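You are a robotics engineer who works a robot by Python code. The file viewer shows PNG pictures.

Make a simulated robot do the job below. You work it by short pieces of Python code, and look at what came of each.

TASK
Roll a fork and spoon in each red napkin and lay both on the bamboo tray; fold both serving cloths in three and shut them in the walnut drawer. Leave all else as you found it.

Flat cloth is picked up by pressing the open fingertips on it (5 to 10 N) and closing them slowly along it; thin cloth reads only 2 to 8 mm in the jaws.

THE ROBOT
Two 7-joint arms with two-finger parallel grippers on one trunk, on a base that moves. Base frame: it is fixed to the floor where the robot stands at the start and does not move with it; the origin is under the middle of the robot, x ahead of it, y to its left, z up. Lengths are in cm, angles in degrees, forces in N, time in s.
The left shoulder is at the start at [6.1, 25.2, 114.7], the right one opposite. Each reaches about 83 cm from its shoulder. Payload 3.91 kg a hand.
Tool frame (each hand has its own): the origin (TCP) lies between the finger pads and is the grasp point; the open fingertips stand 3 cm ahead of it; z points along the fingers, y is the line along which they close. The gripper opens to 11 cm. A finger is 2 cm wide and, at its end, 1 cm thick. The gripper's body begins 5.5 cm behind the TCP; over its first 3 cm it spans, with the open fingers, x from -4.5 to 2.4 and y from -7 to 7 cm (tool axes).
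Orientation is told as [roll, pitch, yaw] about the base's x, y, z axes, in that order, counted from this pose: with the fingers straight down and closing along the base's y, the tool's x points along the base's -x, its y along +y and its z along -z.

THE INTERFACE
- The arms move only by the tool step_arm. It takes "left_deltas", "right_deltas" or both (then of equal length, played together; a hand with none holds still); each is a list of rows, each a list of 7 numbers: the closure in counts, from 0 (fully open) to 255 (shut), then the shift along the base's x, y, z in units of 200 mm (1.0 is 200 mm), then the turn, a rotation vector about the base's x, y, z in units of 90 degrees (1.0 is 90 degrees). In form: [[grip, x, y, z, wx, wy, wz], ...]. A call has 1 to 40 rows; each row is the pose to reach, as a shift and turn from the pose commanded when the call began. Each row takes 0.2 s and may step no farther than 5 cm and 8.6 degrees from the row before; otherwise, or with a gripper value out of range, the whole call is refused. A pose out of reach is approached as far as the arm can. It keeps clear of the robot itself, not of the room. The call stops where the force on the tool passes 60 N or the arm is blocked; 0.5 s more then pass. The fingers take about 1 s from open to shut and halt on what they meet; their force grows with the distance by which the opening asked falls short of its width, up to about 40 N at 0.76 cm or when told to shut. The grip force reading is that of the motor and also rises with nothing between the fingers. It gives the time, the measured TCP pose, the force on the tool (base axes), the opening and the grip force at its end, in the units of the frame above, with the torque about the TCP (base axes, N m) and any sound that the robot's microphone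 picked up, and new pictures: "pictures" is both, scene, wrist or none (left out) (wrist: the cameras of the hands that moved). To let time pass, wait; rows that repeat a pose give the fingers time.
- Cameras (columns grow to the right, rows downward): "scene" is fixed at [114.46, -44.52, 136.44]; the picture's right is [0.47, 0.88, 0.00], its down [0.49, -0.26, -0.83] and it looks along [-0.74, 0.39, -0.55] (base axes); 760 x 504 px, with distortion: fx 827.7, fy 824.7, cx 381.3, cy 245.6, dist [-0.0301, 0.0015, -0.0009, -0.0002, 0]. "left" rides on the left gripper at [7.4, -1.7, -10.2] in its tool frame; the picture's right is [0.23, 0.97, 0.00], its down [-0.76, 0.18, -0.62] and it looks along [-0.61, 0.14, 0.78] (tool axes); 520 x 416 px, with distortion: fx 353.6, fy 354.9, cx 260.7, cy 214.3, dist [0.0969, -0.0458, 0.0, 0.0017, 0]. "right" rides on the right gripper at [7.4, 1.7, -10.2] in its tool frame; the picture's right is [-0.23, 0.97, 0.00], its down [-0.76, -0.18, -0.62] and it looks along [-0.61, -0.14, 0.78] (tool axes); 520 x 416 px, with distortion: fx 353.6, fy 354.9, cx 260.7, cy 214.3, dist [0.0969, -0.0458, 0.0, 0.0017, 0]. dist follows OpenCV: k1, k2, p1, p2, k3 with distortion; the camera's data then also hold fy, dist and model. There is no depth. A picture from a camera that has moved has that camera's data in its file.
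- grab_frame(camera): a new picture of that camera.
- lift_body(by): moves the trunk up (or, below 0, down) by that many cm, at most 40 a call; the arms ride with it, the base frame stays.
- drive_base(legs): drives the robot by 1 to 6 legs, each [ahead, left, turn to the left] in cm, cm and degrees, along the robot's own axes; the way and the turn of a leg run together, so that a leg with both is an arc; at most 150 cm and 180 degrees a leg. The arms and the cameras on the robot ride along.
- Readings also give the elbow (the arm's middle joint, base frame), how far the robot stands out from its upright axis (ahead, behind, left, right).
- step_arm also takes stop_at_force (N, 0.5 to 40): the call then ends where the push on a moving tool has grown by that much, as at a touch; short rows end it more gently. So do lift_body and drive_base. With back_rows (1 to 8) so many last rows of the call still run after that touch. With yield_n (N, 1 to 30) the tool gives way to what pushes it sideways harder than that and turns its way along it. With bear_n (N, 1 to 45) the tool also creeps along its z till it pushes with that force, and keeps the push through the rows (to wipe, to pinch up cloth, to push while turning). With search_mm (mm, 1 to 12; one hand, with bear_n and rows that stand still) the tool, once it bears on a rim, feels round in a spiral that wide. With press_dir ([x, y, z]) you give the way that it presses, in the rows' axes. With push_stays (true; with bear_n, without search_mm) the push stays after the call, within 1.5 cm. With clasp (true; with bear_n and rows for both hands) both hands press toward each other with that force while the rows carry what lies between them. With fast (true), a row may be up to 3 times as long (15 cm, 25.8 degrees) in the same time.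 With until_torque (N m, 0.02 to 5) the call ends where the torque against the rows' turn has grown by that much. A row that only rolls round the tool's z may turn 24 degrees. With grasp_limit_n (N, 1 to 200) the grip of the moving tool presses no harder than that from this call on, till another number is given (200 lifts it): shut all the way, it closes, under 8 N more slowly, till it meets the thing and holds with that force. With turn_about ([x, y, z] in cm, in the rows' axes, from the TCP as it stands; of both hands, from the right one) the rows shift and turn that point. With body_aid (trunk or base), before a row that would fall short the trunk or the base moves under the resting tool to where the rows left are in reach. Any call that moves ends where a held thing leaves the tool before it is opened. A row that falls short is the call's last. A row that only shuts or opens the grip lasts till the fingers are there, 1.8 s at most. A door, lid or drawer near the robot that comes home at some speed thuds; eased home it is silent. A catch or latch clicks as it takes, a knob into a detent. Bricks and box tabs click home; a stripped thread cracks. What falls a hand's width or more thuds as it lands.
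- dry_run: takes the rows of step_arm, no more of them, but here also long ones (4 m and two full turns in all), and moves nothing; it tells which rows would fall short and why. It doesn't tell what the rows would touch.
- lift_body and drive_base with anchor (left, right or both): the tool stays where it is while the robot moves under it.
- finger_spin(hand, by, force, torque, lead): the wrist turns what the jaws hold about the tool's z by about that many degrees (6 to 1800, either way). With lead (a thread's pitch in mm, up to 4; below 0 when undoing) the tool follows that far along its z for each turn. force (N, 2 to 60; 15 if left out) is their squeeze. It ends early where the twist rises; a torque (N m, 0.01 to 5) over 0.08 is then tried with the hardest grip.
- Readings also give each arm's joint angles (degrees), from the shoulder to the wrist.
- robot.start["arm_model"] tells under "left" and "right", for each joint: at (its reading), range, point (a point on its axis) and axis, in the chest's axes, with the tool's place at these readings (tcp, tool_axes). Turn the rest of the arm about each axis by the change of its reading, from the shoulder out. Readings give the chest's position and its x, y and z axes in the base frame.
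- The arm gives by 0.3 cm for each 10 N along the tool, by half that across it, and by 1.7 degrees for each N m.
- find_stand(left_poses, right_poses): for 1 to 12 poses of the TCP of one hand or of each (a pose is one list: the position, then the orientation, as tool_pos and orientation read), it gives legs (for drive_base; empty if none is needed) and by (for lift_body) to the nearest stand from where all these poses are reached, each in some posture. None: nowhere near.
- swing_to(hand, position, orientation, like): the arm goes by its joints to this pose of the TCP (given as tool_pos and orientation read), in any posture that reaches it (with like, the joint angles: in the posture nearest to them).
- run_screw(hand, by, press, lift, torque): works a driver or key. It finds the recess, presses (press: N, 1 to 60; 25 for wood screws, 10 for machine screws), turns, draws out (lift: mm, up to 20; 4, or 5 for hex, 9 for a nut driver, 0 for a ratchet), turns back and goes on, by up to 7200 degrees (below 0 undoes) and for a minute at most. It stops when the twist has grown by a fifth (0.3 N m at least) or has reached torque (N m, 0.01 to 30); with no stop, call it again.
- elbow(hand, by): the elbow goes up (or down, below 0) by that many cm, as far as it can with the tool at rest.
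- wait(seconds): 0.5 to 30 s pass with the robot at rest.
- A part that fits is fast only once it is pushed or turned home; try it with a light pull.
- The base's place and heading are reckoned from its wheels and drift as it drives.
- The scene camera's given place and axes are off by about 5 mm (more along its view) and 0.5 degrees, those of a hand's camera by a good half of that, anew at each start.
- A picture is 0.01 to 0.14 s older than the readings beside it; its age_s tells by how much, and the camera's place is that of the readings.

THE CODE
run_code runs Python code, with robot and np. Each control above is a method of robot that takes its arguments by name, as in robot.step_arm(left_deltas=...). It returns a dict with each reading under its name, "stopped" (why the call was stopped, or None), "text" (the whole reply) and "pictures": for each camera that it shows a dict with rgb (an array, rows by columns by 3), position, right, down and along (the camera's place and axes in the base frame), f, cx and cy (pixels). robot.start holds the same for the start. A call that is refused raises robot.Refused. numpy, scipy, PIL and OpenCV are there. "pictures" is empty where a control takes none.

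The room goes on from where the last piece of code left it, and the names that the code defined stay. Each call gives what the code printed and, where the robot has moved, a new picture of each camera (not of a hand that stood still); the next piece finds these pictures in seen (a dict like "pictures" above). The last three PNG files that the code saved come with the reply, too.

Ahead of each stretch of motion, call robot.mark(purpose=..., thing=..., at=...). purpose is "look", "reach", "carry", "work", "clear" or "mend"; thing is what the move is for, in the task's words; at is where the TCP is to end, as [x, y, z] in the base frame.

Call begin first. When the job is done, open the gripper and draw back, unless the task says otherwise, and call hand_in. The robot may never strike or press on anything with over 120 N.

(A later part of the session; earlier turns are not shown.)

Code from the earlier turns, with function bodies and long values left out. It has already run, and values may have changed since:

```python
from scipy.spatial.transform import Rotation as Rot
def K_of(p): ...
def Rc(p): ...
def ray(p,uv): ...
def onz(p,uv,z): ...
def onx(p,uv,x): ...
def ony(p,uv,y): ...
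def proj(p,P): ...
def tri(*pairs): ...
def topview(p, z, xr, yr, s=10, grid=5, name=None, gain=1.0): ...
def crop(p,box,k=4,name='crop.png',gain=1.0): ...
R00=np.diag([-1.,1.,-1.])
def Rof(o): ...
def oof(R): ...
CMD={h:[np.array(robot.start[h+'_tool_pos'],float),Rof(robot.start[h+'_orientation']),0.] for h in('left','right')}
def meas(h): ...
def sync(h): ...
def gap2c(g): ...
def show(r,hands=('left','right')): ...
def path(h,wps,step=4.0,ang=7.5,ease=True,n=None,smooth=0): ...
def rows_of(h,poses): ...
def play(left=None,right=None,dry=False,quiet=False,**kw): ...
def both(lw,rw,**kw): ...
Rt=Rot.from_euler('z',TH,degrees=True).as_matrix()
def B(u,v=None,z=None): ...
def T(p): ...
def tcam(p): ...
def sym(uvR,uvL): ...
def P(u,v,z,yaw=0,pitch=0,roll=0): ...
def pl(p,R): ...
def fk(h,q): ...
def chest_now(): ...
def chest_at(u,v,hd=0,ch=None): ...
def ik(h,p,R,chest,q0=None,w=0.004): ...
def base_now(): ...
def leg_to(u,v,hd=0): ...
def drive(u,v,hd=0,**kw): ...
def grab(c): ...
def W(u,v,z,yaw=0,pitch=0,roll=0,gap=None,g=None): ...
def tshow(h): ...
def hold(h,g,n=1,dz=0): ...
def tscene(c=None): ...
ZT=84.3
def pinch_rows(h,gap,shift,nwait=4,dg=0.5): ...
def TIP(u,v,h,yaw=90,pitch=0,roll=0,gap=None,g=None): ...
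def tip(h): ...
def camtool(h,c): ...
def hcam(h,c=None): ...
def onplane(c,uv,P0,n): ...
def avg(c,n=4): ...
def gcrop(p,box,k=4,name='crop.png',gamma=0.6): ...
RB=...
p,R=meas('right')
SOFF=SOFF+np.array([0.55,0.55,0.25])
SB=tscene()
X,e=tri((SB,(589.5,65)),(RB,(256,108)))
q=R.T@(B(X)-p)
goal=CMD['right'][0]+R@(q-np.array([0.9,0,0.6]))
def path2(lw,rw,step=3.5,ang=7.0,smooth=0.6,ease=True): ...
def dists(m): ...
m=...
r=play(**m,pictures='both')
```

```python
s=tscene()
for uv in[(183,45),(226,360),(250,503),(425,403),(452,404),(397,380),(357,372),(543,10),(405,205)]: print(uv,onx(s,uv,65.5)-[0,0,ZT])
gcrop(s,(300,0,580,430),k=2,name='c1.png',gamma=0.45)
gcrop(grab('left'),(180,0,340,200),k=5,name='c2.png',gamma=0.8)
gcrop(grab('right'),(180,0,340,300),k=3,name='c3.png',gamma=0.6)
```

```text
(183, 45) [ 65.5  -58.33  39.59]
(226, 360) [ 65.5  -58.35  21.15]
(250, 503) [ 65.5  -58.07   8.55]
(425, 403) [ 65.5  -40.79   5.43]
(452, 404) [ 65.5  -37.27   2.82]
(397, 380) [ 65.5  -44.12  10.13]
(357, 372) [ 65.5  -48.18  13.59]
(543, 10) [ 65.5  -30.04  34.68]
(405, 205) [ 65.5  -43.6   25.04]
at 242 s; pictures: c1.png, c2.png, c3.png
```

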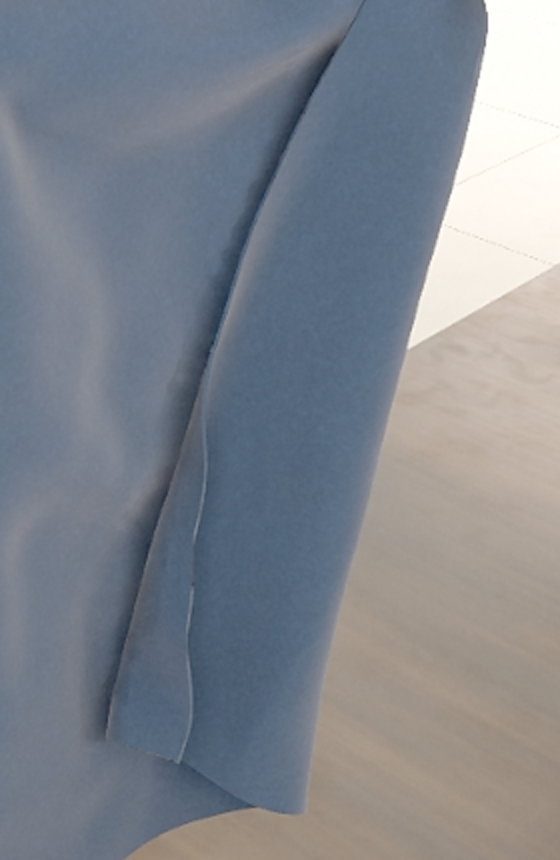

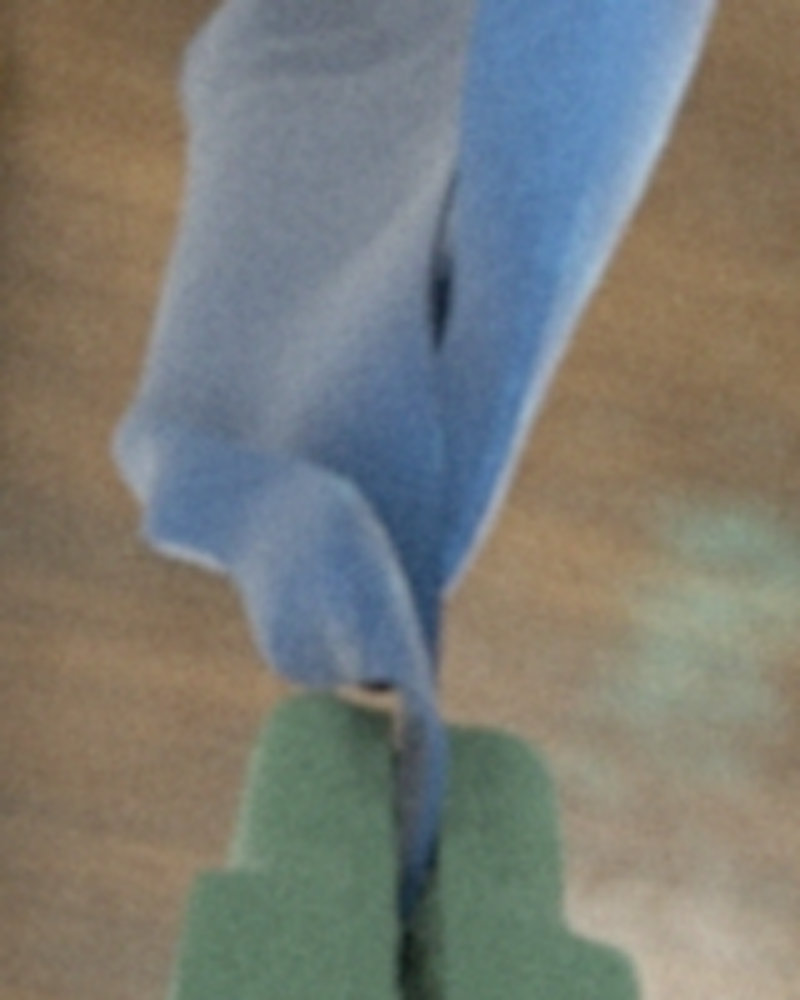

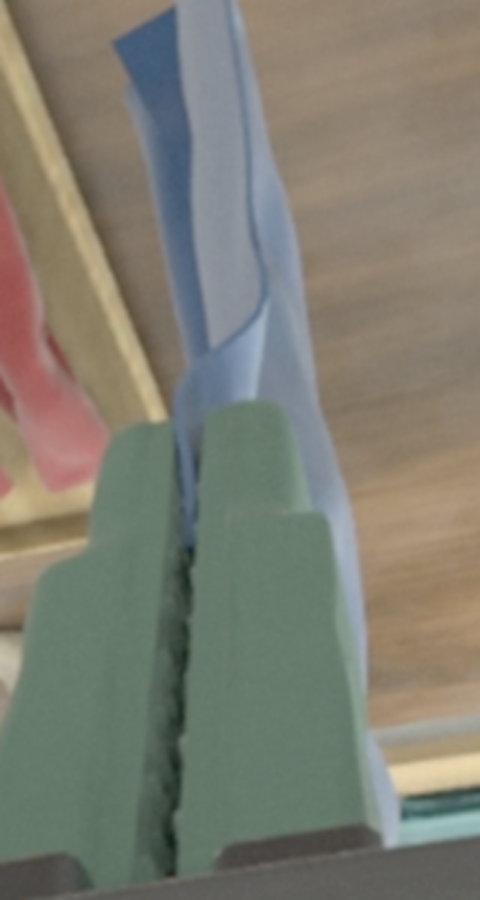

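```python
robot.mark(purpose="mend",thing="blue serving cloth",at=[float(x) for x in TIP(65,-32.8,40,270,-45)[0]])
def spin_tilt(a,th):
    # tool spun by a (yaw) and then tilted so that it points inward (-v) by th
    R=Rt@Rot.from_euler('x',-th,degrees=True).as_matrix()@Rot.from_euler('z',a,degrees=True).as_matrix()@R00
    return R
def TIPR(u,v,h,R,g=None): return (B(u,v,ZT+h)-3*R[:,2],R,g)
print(np.abs(spin_tilt(90,22)-TIP(0,0,0,90,22)[1]).max(),np.abs(spin_tilt(270,45)-TIP(0,0,0,270,-45)[1]).max())
m=path2([TIPR(65,-33.2,40.7,spin_tilt(150,35)),TIPR(65,-33.2,40.3,spin_tilt(210,45)),TIPR(65,-32.8,40,spin_tilt(270,50))],
        [TIP(65,-57.3,40.6,90,-17),TIP(65,-57.3,40.2,90,-13),TIP(65,-57.3,39.8,90,-10)],ang=7.8)
d=play(**m,dry=True)
if 'every row' in d['text']:
    r=play(**m,pictures='both'); tshow('left'); tshow('right'); print(tip('left'),tip('right'))
```

```text
1.1102230246251565e-16 1.5700924586837752e-16
26 rows: every row is in reach
t 248.1 stopped: None
  left [71.35, -8.74, 126.34] [-0.1, -49.4, -71.9] F [-0.2, 0.1, -0.6] gap 0.19 gf 40.4 J [134.0, 22.3, -100.1, 81.0, -35.4, 53.9, 138.3]
  right [79.91, -34.97, 126.89] [-0.6, -8.9, 108.4] F [0.0, -0.1, 0.0] gap 0.19 gf 40.2 J [149.6, 43.7, -115.4, 76.6, 124.8, -97.3, -60.0]
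  > left joints allow a turn about the tool's z of: [330.0, -70.0]
  > right joints allow a turn about the tool's z of: [240.0, -120.0]
left uvz [ 65.16 -30.36 126.34] rpy [ -0.1 -49.4 -89.9] F [-0.16  0.16 -0.6 ] gap 0.19 elbow [ 46.46   8.37 135.2 ]
right uvz [ 65.19 -57.95 126.89] rpy [-0.6 -8.9 90.4] F [-0.03 -0.1   0.  ] gap 0.19 elbow [ 37.69 -73.   137.8 ]
[ 65.16 -32.64  40.09] [ 65.22 -57.49  39.63]
at 249 s; pictures: scene, right, left
```

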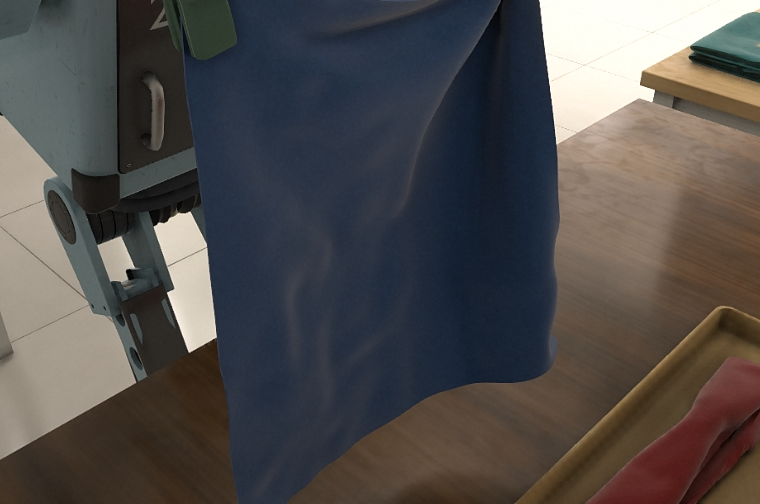

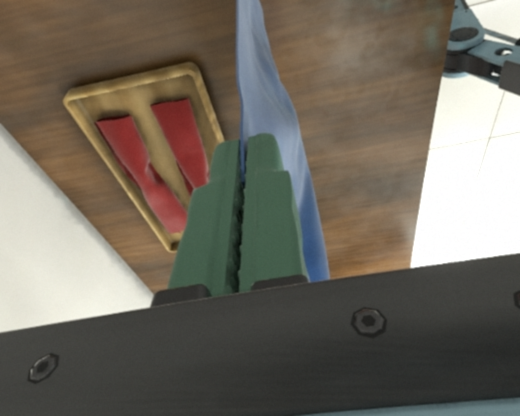

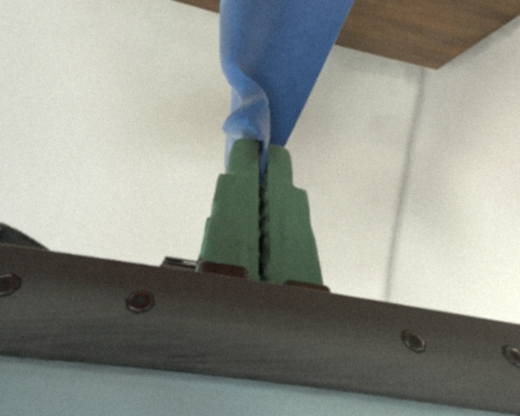

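```python
robot.mark(purpose="work",thing="blue serving cloth",at=[float(x) for x in TIP(65,-30,40,270,-48)[0]])
pa=path('left',[TIPR(65,-28.6,39.8,spin_tilt(270,48))],step=0.3,ease=False)
r=play(left=pa,stop_at_force=1.8,pictures='both'); tshow('left'); tshow('right'); print(tip('left'),tip('right'))
s=tscene()
gcrop(s,(170,0,650,504),k=2,name='c1.png',gamma=0.45)
```

```text
t 251.4 stopped: stopped in row 7 (left hand): the force on the tool changed by as much as was asked; the commanded pose now lies on the row's line, as far along as the tool got
  left [70.8, -7.31, 126.35] [0.1, -48.8, -72.2] F [0.0, -1.3, -0.2] gap 0.19 gf 39.5 J [135.4, 24.1, -101.6, 82.2, -34.1, 54.6, 137.0]
  > left joints allow a turn about the tool's z of: [330.0, -70.0]
  > stopped in row 7 (left hand): the force on the tool changed by as much as was asked; the commanded pose now lies on the row's line, as far along as the tool got
left uvz [ 65.08 -28.83 126.35] rpy [  0.1 -48.8 -90.2] F [-0.4  -1.24 -0.2 ] gap 0.19 elbow [ 45.84   9.41 135.52]
right uvz [ 65.18 -57.86 126.88] rpy [-0.6 -8.9 90.5] F [-0.07  1.39 -0.2 ] gap 0.19 elbow [ 37.78 -73.04 137.79]
[ 65.07 -31.09  40.07] [ 65.21 -57.4   39.62]
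at 252 s; pictures: scene, left, c1.png
```

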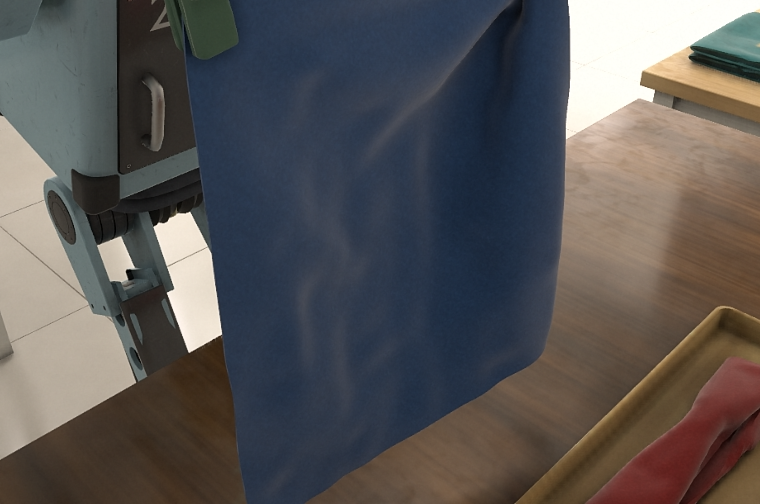

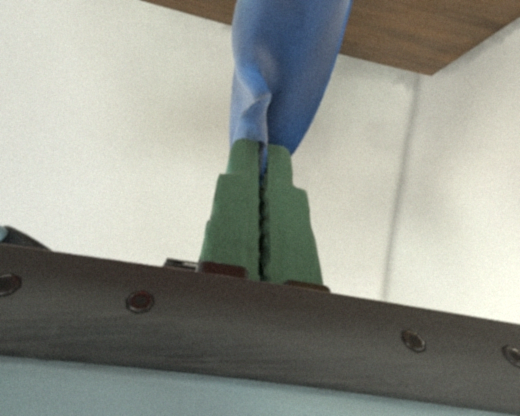

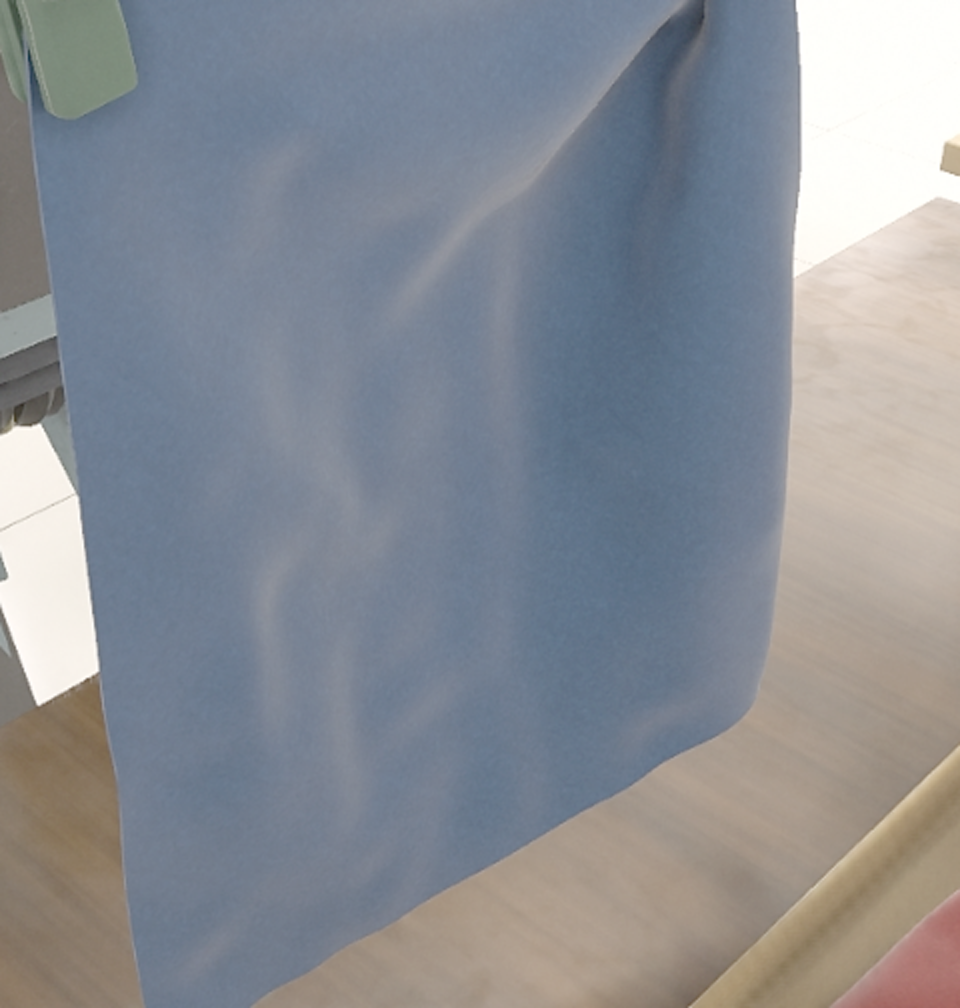

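```python
for uv in[(247,503),(300,503),(420,432),(538,360),(548,340),(560,250),(568,50),(186,60)]: print(uv,onx(s,uv,65.3)-[0,0,ZT])
c=hcam('right'); gcrop(c,(180,0,400,300),k=3,name='c3.png',gamma=0.6)
print(proj(c,[[65.2,-58,ZT+6],[65.2,-45,ZT+6],[65.2,-30,ZT+6],[62,-30,ZT+6],[65.2,-30,ZT+22],[62,-30,ZT+22]]))
```

```text
(247, 503) [ 65.3  -58.17   8.46]
(300, 503) [ 65.3  -53.86   4.65]
(420, 432) [ 65.3  -41.04   2.17]
(538, 360) [ 65.3  -23.96  -0.88]
(548, 340) [ 65.3  -22.62   0.83]
(560, 250) [ 65.3  -22.84  11.39]
(568, 50) [ 65.3  -25.84  30.68]
(186, 60) [ 65.3  -58.15  38.79]
[[247.35 -51.33]
 [271.58  71.97]
 [289.31 160.62]
 [308.93 156.82]
 [298.93 237.21]
 [323.21 233.43]]
at 253 s; pictures: c3.png
```

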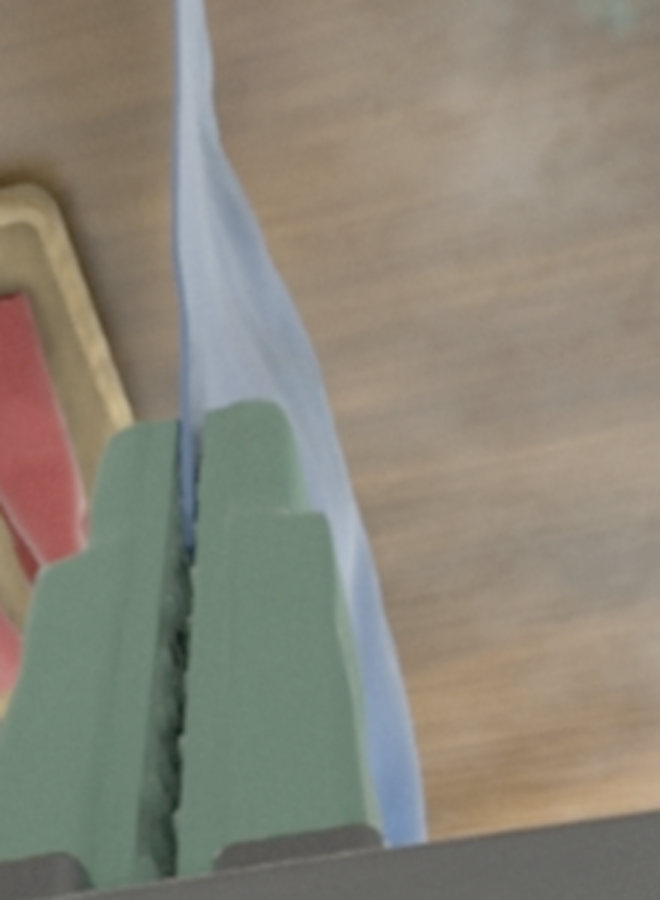

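```python
sync('left')
vL,vR=-31.3,-57.4
way=[(69.5,37.5,48,-7),(69.8,34,48,-4),(61.5,29.8,47,0),(53.6,24.8,46,0),(46,18,45,0),(44.6,13,45,0)]
m=path2([TIPR(u,vL,h+0.4,spin_tilt(270,th)) for u,h,th,pr in way],[TIP(u,vR,h,90,pr) for u,h,th,pr in way],step=2.4,smooth=0.6)
print(dists(m)); d=play(**m,dry=True)
if 'every row' in d['text']:
    r=play(**m,pictures='both'); tshow('left'); tshow('right'); print(tip('left'),tip('right'))
    s=tscene(); topview(s,ZT+0.2,(40,78),(-64,-22),s=22,name='t1.png',grid=2,gain=1.8)
```

```text
[26.2 26.1 26.1 26.1 26.1 26.1 26.1 26.1 26.1 26.1 26.1 26.1 26.1 26.1
 26.1 26.1 26.1 26.1 26.1 26.1]
20 rows: every row is in reach
t 257.9 stopped: None
  left [51.45, -13.9, 99.78] [-0.5, -45.0, -71.3] F [0.2, 0.0, -0.2] gap 0.19 gf 40.6 J [142.3, 9.7, -142.6, 132.1, -39.0, -13.4, 142.6]
  right [60.33, -40.82, 100.16] [-0.5, 1.2, 108.4] F [-0.2, -0.3, 0.3] gap 0.19 gf 40.3 J [132.8, 73.4, -122.8, 140.3, 87.1, -80.2, -25.1]
  > left joints allow a turn about the tool's z of: [330.0, -200.0]
  > right joints allow a turn about the tool's z of: [190.0, -140.0]
left uvz [ 44.64 -29.12  99.78] rpy [ -0.5 -45.  -89.3] F [ 0.19 -0.06 -0.2 ] gap 0.19 elbow [ 46.15   2.25 138.29]
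right uvz [ 44.76 -57.47 100.16] rpy [-0.5  1.2 90.4] F [-0.28 -0.22  0.3 ] gap 0.19 elbow [ 29.12 -83.17 125.02]
[ 44.64 -31.24  13.36] [ 44.79 -57.53  12.86]
at 258 s; pictures: scene, right, left, t1.png
```

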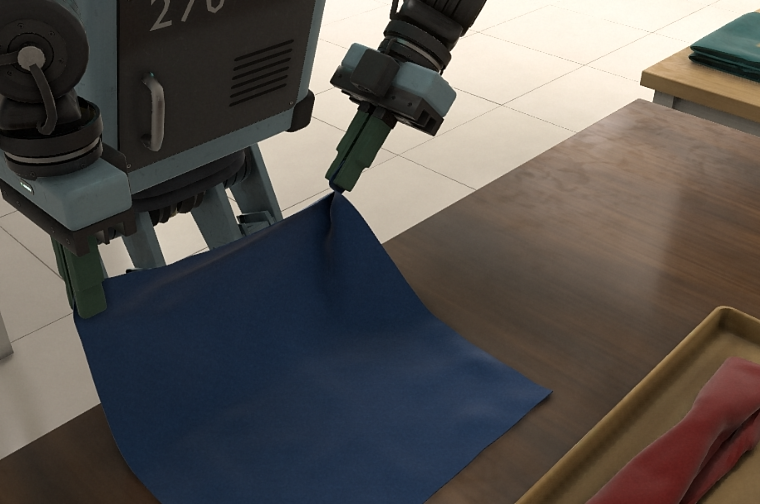

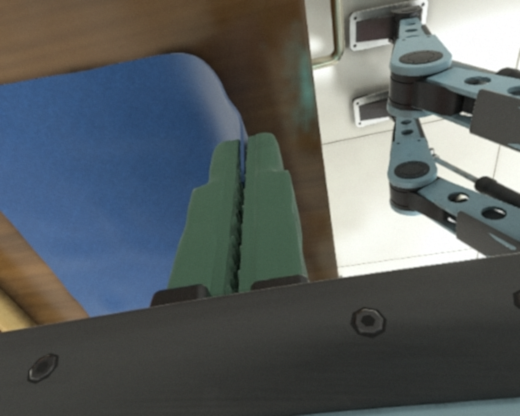

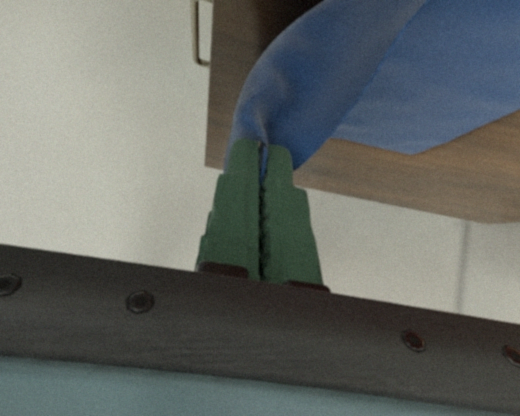

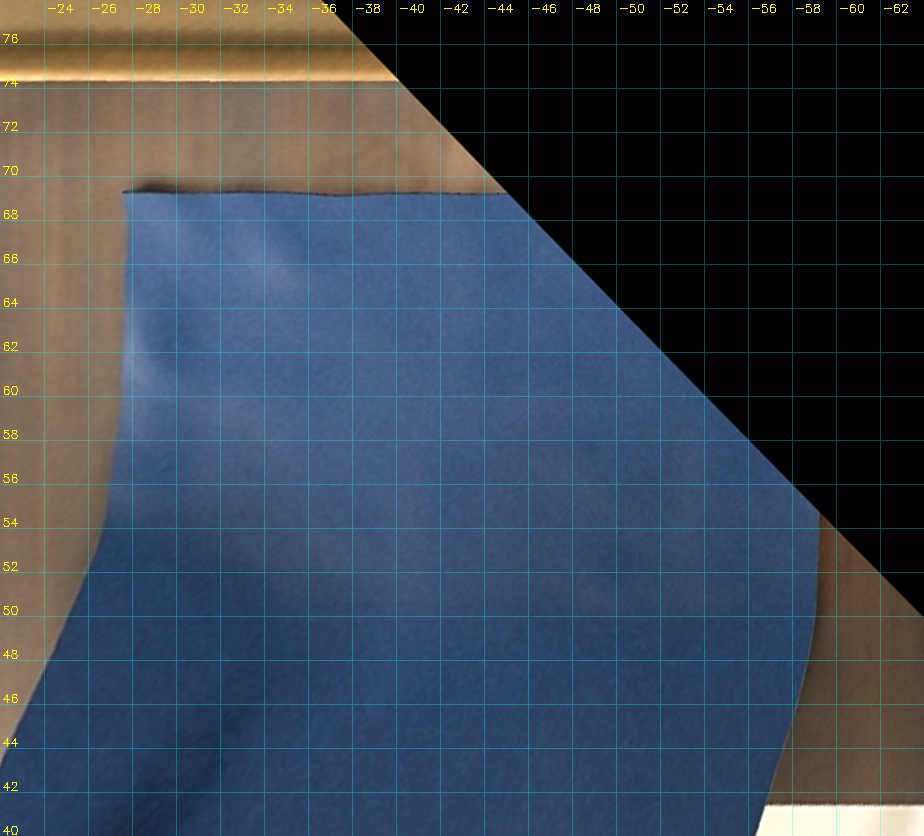

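```python
pts=np.array([ony(s,uv,v) for uv,v in[((161,503),-59.2),((140,481),-59.2),((122,455),-59.2),((106,420),-59.1),((92,370),-58.9),((76,318),-58.6)]])-[0,0,ZT]; print(pts)
print('length',69.2-pts[0,0]+np.linalg.norm(np.diff(pts,axis=0),axis=1).sum())
def Rv(a): return Rt@Rot.from_euler('y',a,degrees=True).as_matrix()@Rt.T
robot.mark(purpose="work",thing="blue serving cloth",at=[float(x) for x in B(54,-57.5,88.3)])
way=[(45.5,9.5,3),(48.6,7,10),(52,4,16),(54,1.5,20)]
m=path2([TIPR(u+0.1*(u-45),-31.2,h+0.5,Rv(a)@spin_tilt(270,44-0.1*a)) for u,h,a in way],[TIP(u,-57.5,h,90,0,a) for u,h,a in way],step=2.0,smooth=0.5)
print(dists(m)); d=play(**m,dry=True)
if 'every row' in d['text']:
    r=play(**m,pictures='both'); print(tip('left'),tip('right'))
    s=tscene(); topview(s,ZT+0.6,(40,78),(-64,-22),s=22,name='t1.png',grid=2,gain=1.8)
```

```text
[[ 54.63 -59.2    0.11]
 [ 51.68 -59.2    0.25]
 [ 49.42 -59.2    1.52]
 [ 47.76 -59.1    4.22]
 [ 47.06 -58.9    9.02]
 [ 45.81 -58.6   13.3 ]]
length 32.61685328300936
[26.2 26.2 26.3 26.3 26.3 26.3 26.3 26.3 26.3 26.3 26.3]
11 rows: every row is in reach
t 260.8 stopped: None
  left [61.99, -10.58, 88.4] [-26.2, -38.6, -54.8] F [-0.2, -1.0, 0.0] gap 0.19 gf 39.8 J [105.4, 19.5, -121.8, 90.3, -36.0, 32.2, 127.3]
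  right [70.29, -37.66, 88.49] [19.2, 0.7, 108.9] F [-0.9, 0.8, 0.3] gap 0.19 gf 39.6 J [112.9, 48.6, -123.5, 98.3, 103.4, -74.3, -47.4]
  > left joints allow a turn about the tool's z of: [320.0, -80.0]
  > right joints allow a turn about the tool's z of: [220.0, -120.0]
[ 54.92 -31.21   2.  ] [ 54.23 -57.59   1.36]
at 261 s; pictures: scene, right, left, t1.png
```

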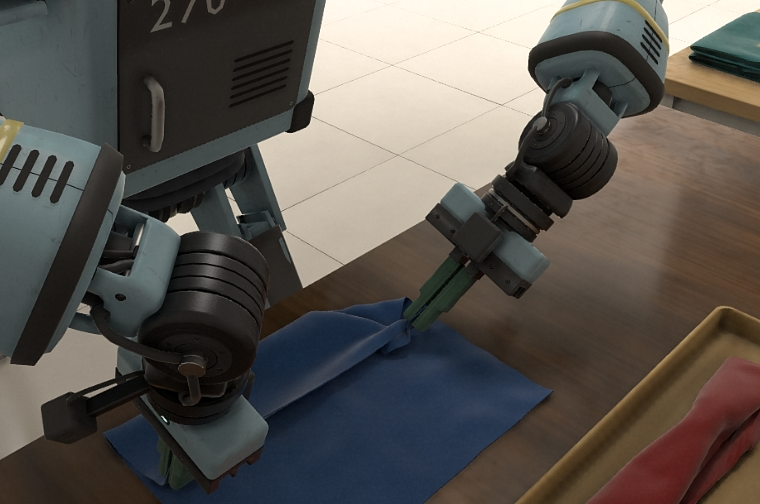

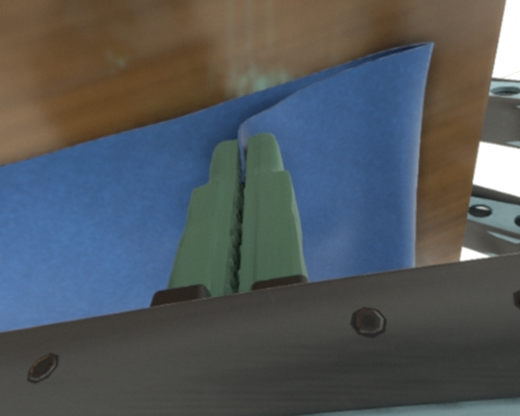

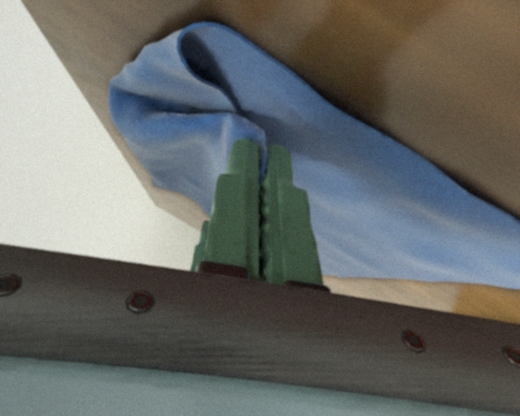

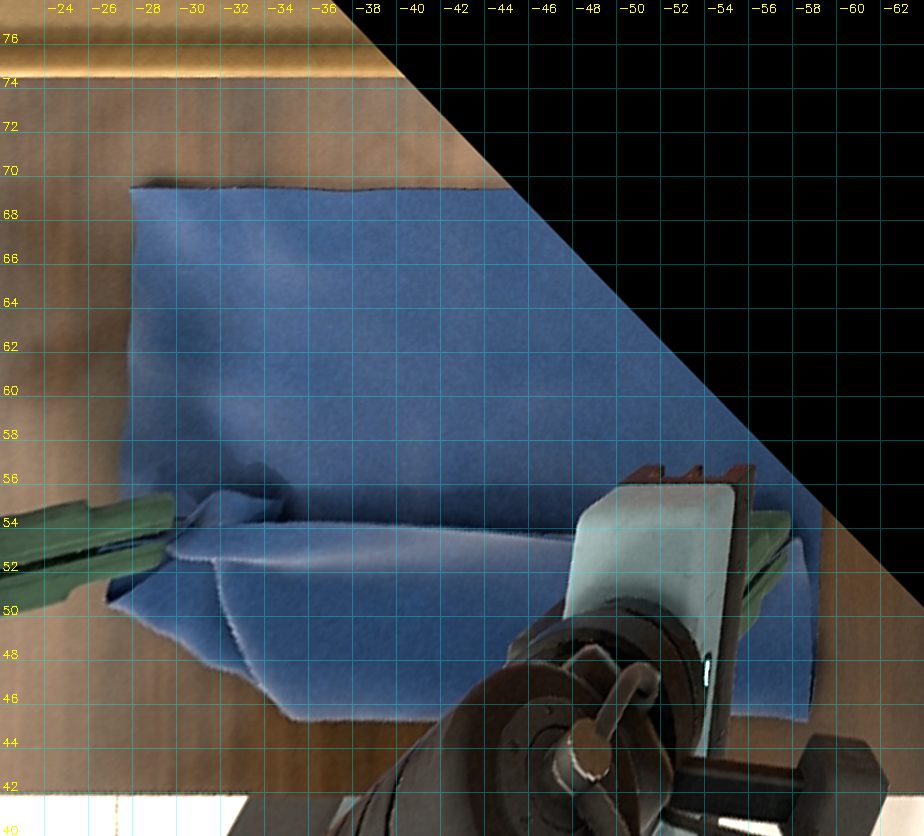

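```python
cl=hcam('left'); cr=hcam('right')
for uv in[(515,207),(400,140),(300,75),(240,35),(205,21)]: print(uv,onz(cl,uv,ZT+0.2))
for uv in[(180,38),(190,70),(240,113),(110,90),(130,150),(160,188)]: print(uv,[ (ony(cl,uv,v)-[0,0,ZT]) for v in(-27.5,-31,-35)])
print('right fold',onz(cr,(433,43),ZT+0.6),onz(cr,(414,265),ZT+0.6))
gcrop(cl,(80,0,400,260),k=4,name='c2.png',gamma=0.8)
gcrop(s,(280,270,480,400),k=6,name='c1.png',gamma=0.5)
```

```text
(515, 207) [ 63.46 -27.81  84.5 ]
(400, 140) [ 58.83 -27.89  84.5 ]
(300, 75) [ 54.73 -27.76  84.5 ]
(240, 35) [ 52.39 -27.69  84.5 ]
(205, 21) [ 51.1 -28.1  84.5]
(180, 38) [array([ 50.97, -27.5 ,   1.54]), array([ 49.62, -31.  ,  -0.41]), array([ 48.08, -35.  ,  -2.64])]
(190, 70) [array([ 51.74, -27.5 ,   2.26]), array([ 50.65, -31.  ,   0.55]), array([ 49.4 , -35.  ,  -1.41])]
(240, 113) [array([ 53.72, -27.5 ,   2.59]), array([ 53.28, -31.  ,   0.99]), array([ 52.78, -35.  ,  -0.84])]
(110, 90) [array([ 50.2 , -27.5 ,   4.14]), array([ 48.59, -31.  ,   3.05]), array([ 46.75, -35.  ,   1.81])]
(130, 150) [array([ 51.6 , -27.5 ,   5.38]), array([ 50.46, -31.  ,   4.71]), array([ 49.16, -35.  ,   3.94])]
(160, 188) [array([ 52.9 , -27.5 ,   5.91]), array([ 52.18, -31.  ,   5.41]), array([ 51.37, -35.  ,   4.84])]
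right fold [ 44.94 -59.66  84.9 ] [ 45.17 -45.86  84.9 ]
at 261 s; pictures: c2.png, c1.png
```

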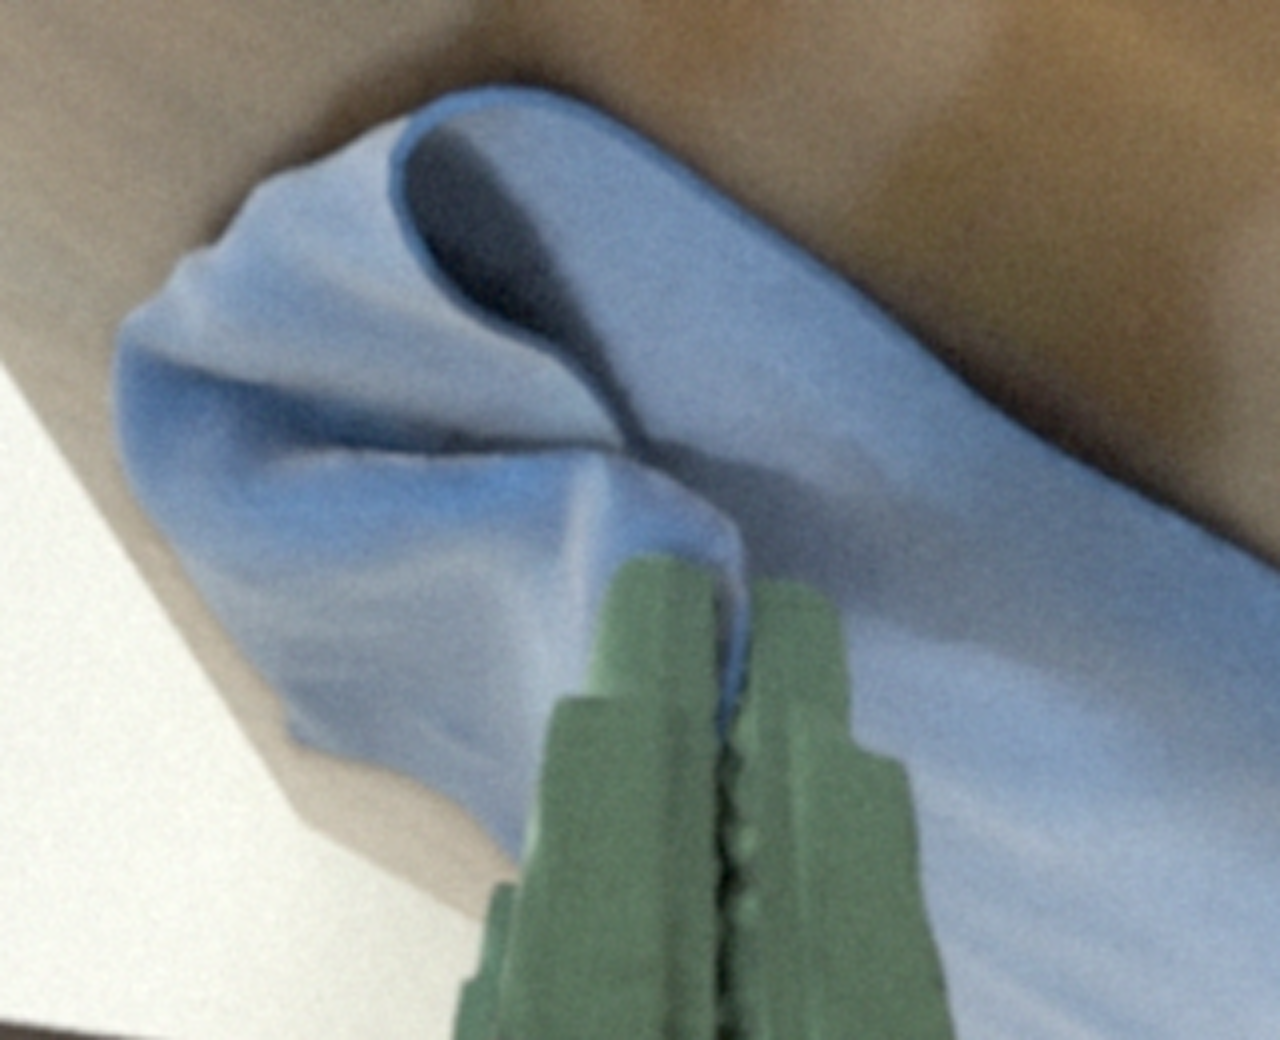

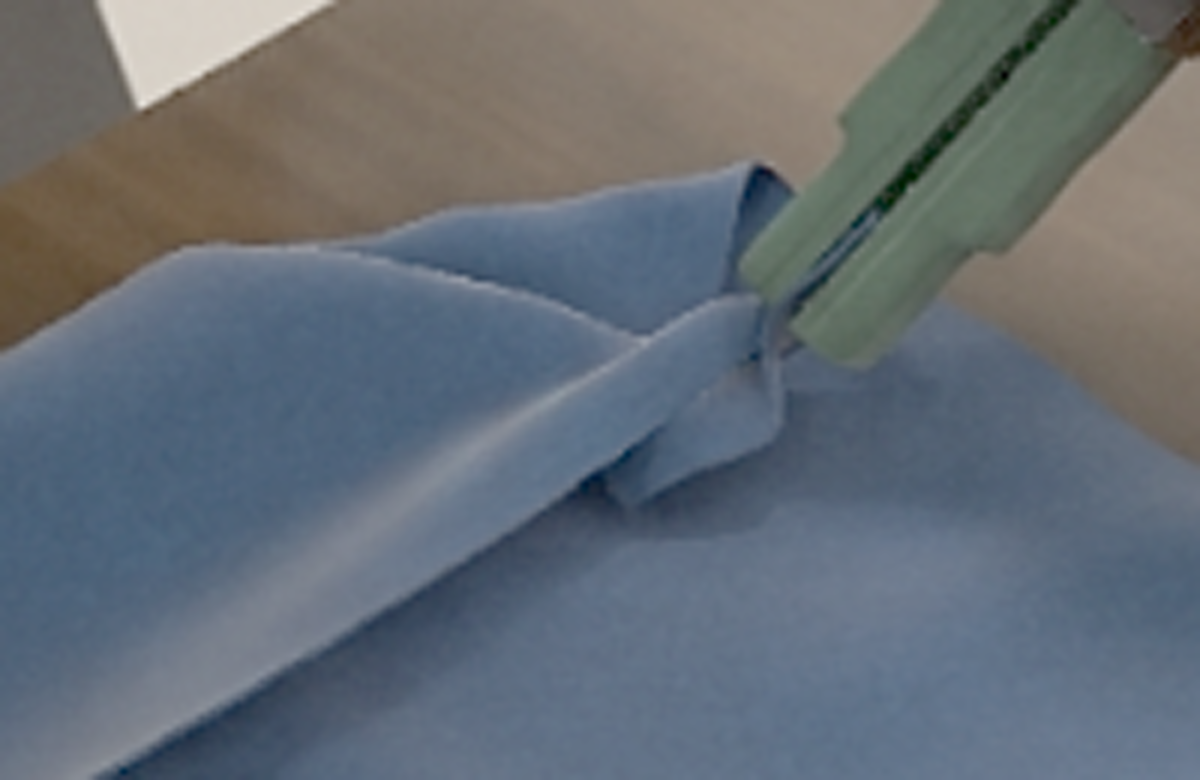

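```python
robot.mark(purpose="mend",thing="blue serving cloth",at=[float(x) for x in B(45.5,-29,97.5)])
way=[(52.5,5,14,52),(49,9.5,6,66),(45.3,13,0,80)]
m=path2([TIPR(u+0.3,-31.3-0.015*(th-45),h+0.5,Rv(a)@spin_tilt(270,th)) for u,h,a,th in way],[TIP(u,-57.5,h,90,0,a) for u,h,a,th in way],step=2.2,smooth=0.5)
print(dists(m)); d=play(**m,dry=True)
if 'every row' in d['text']:
    r=play(**m,pictures='both'); print(tip('left'),tip('right')); tshow('left')
    gcrop(r['pictures']['scene'],(230,140,580,420),k=3,name='c1.png',gamma=0.5)
```

```text
[26.3 26.2 26.1 26.  25.9 25.8 25.8 25.7 25.7]
9 rows: every row is in reach
t 263.1 stopped: None
  left [52.34, -13.35, 98.28] [-2.6, -79.6, -69.7] F [0.0, 0.1, -0.5] gap 0.19 gf 40.5 J [77.8, 44.2, -95.9, 124.3, -46.1, 6.4, 102.5]
  right [61.09, -40.69, 100.15] [-0.1, 1.1, 108.3] F [-0.2, 0.3, -0.1] gap 0.19 gf 40.2 J [131.7, 72.8, -121.3, 138.6, 87.9, -80.3, -26.3]
  > left joints allow a turn about the tool's z of: [300.0, -190.0]
  > right joints allow a turn about the tool's z of: [190.0, -140.0]
[ 45.64 -31.82  13.44] [ 45.53 -57.63  12.85]
left uvz [ 45.65 -28.87  98.28] rpy [ -2.6 -79.6 -87.7] F [ 0.03  0.1  -0.5 ] gap 0.19 elbow [ 40.06  19.48 108.11]
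at 264 s; pictures: scene, right, left, c1.png
```

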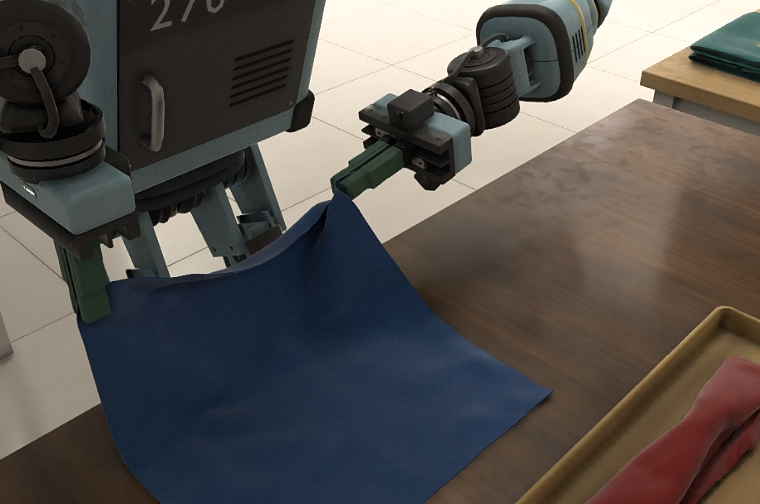

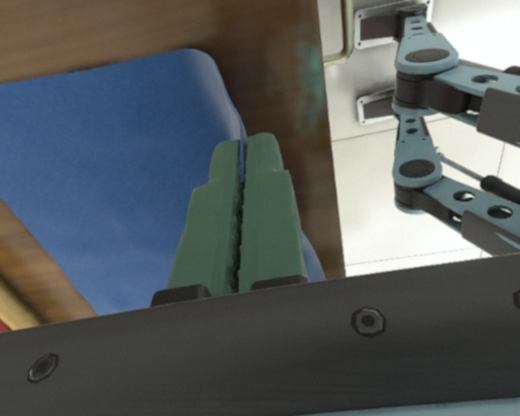

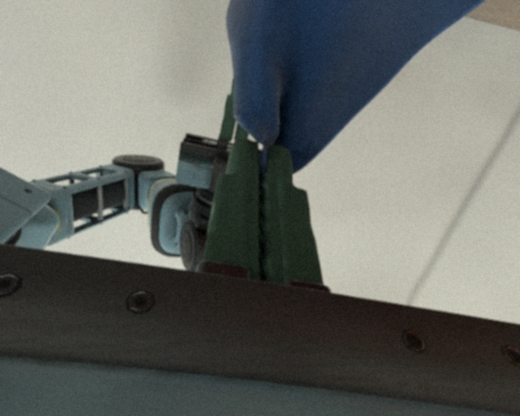

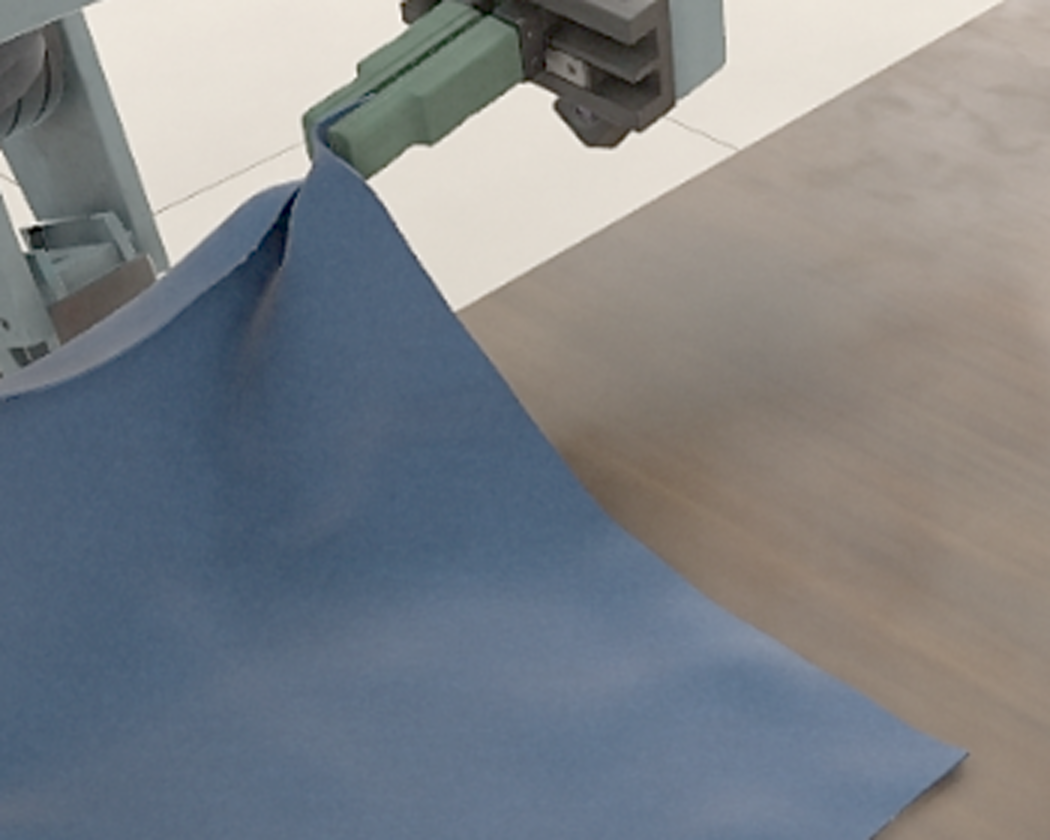

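```python
def spinpath(ths):
    As=[315,360,405,450]
    w=[TIPR(45.6,-31.5+0.3*i,13.4,spin_tilt(a,th)) for i,(a,th) in enumerate(zip(As,ths[:4]))]+[TIPR(45.6,-30.2,13.2,spin_tilt(450,ths[4]))]
    return path('left',w,ang=8.2,step=4)
for ths in[(80,80,75,60,25),(75,70,65,55,25),(70,60,50,40,20)]:
    pa=spinpath(ths); d=play(left=pa,dry=True)
```

```text
29 rows: every row is in reach
28 rows: every row is in reach
27 rows: every row is in reach
at 264 s; pictures: scene
```

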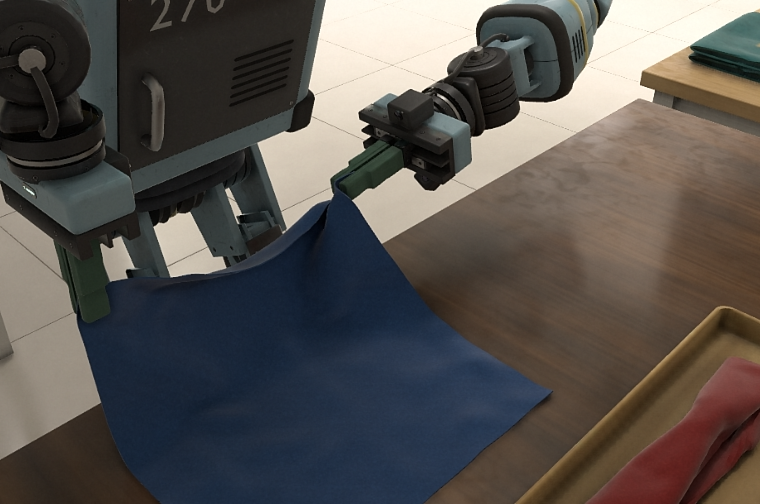

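```python
pa=spinpath((70,60,50,35,8)); d=play(left=pa,dry=True)
if 'every row' in d['text']:
    r=play(left=pa,pictures='both'); print(tip('left'),tip('right')); tshow('left')
    gcrop(r['pictures']['scene'],(230,140,580,420),k=3,name='c1.png',gamma=0.5)
```

```text
28 rows: left hand would fall short: row 26, 27, 28 (row 26: joint 6, 7 at its end (1 is at the shoulder); short by 0.3 cm and 6.0 degrees; another posture of the arm reaches the last pose; with body_aid the robot looks for a place from which the rows are in reach)
at 264 s; pictures: scene
```

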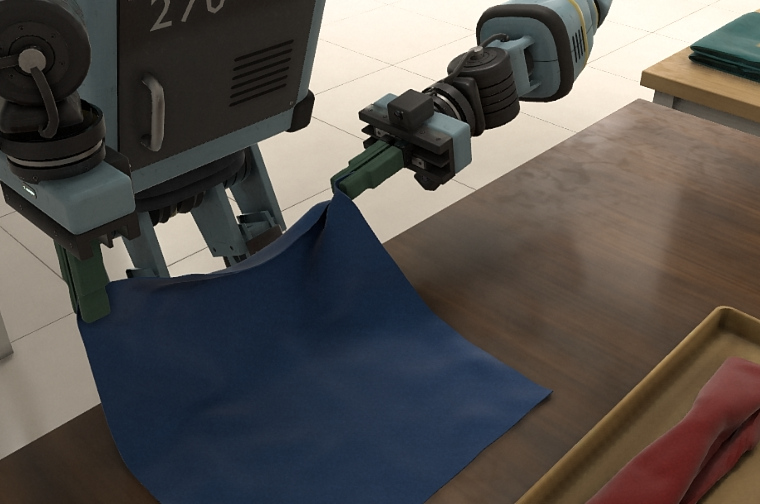

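```python
pa=spinpath((70,60,50,40,20))
for a_end,th in[(0,20),(15,20),(0,10),(15,10)]:
    pb=[TIPR(u,-29.5,h,Rv(a_end*f)@spin_tilt(90,20+(th-20)*f)) for u,h,f in[(46,11,.1),(48,9.5,.3),(50,8,.5),(52,6,.7),(53.5,3.5,.85),(54,1.3,1)]]
    d=play(left=pa+[(p,R,255) for p,R,_ in pb],dry=True)
```

```text
33 rows: every row is in reach
33 rows: every row is in reach
33 rows: every row is in reach
33 rows: every row is in reach
at 264 s; pictures: scene
```

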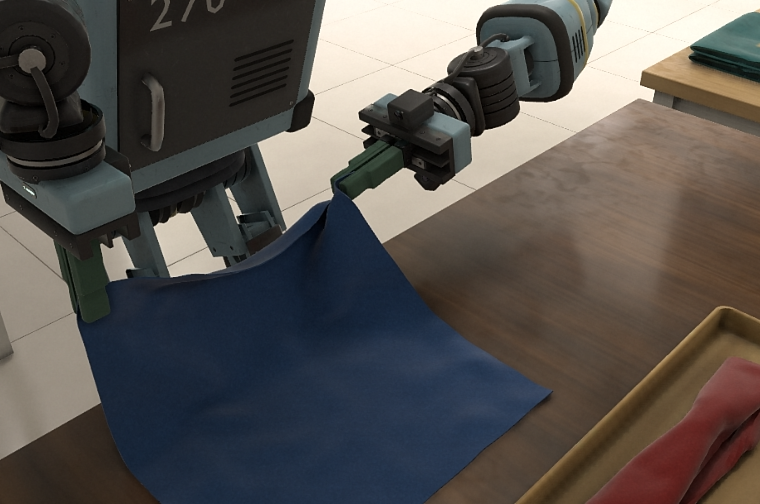

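```python
r=play(left=pa,pictures='both'); print(tip('left'),tip('right')); tshow('left')
gcrop(r['pictures']['scene'],(230,140,580,420),k=3,name='c1.png',gamma=0.5)
```

```text
t 269.5 stopped: None
  left [52.47, -13.56, 100.12] [0.2, 22.8, 108.4] F [0.0, 0.0, 0.2] gap 0.19 gf 40.1 J [55.2, 6.0, -48.1, 125.3, 53.5, -115.1, 172.9]
  > left joints allow a turn about the tool's z of: [360.0, 0.0]
[ 45.71 -30.27  13.05] [ 45.52 -57.65  12.84]
left uvz [ 45.71 -29.11 100.12] rpy [ 0.2 22.8 90.4] F [0.  0.  0.2] gap 0.19 elbow [39.66 -0.28 96.28]
at 270 s; pictures: scene, left, c1.png
```

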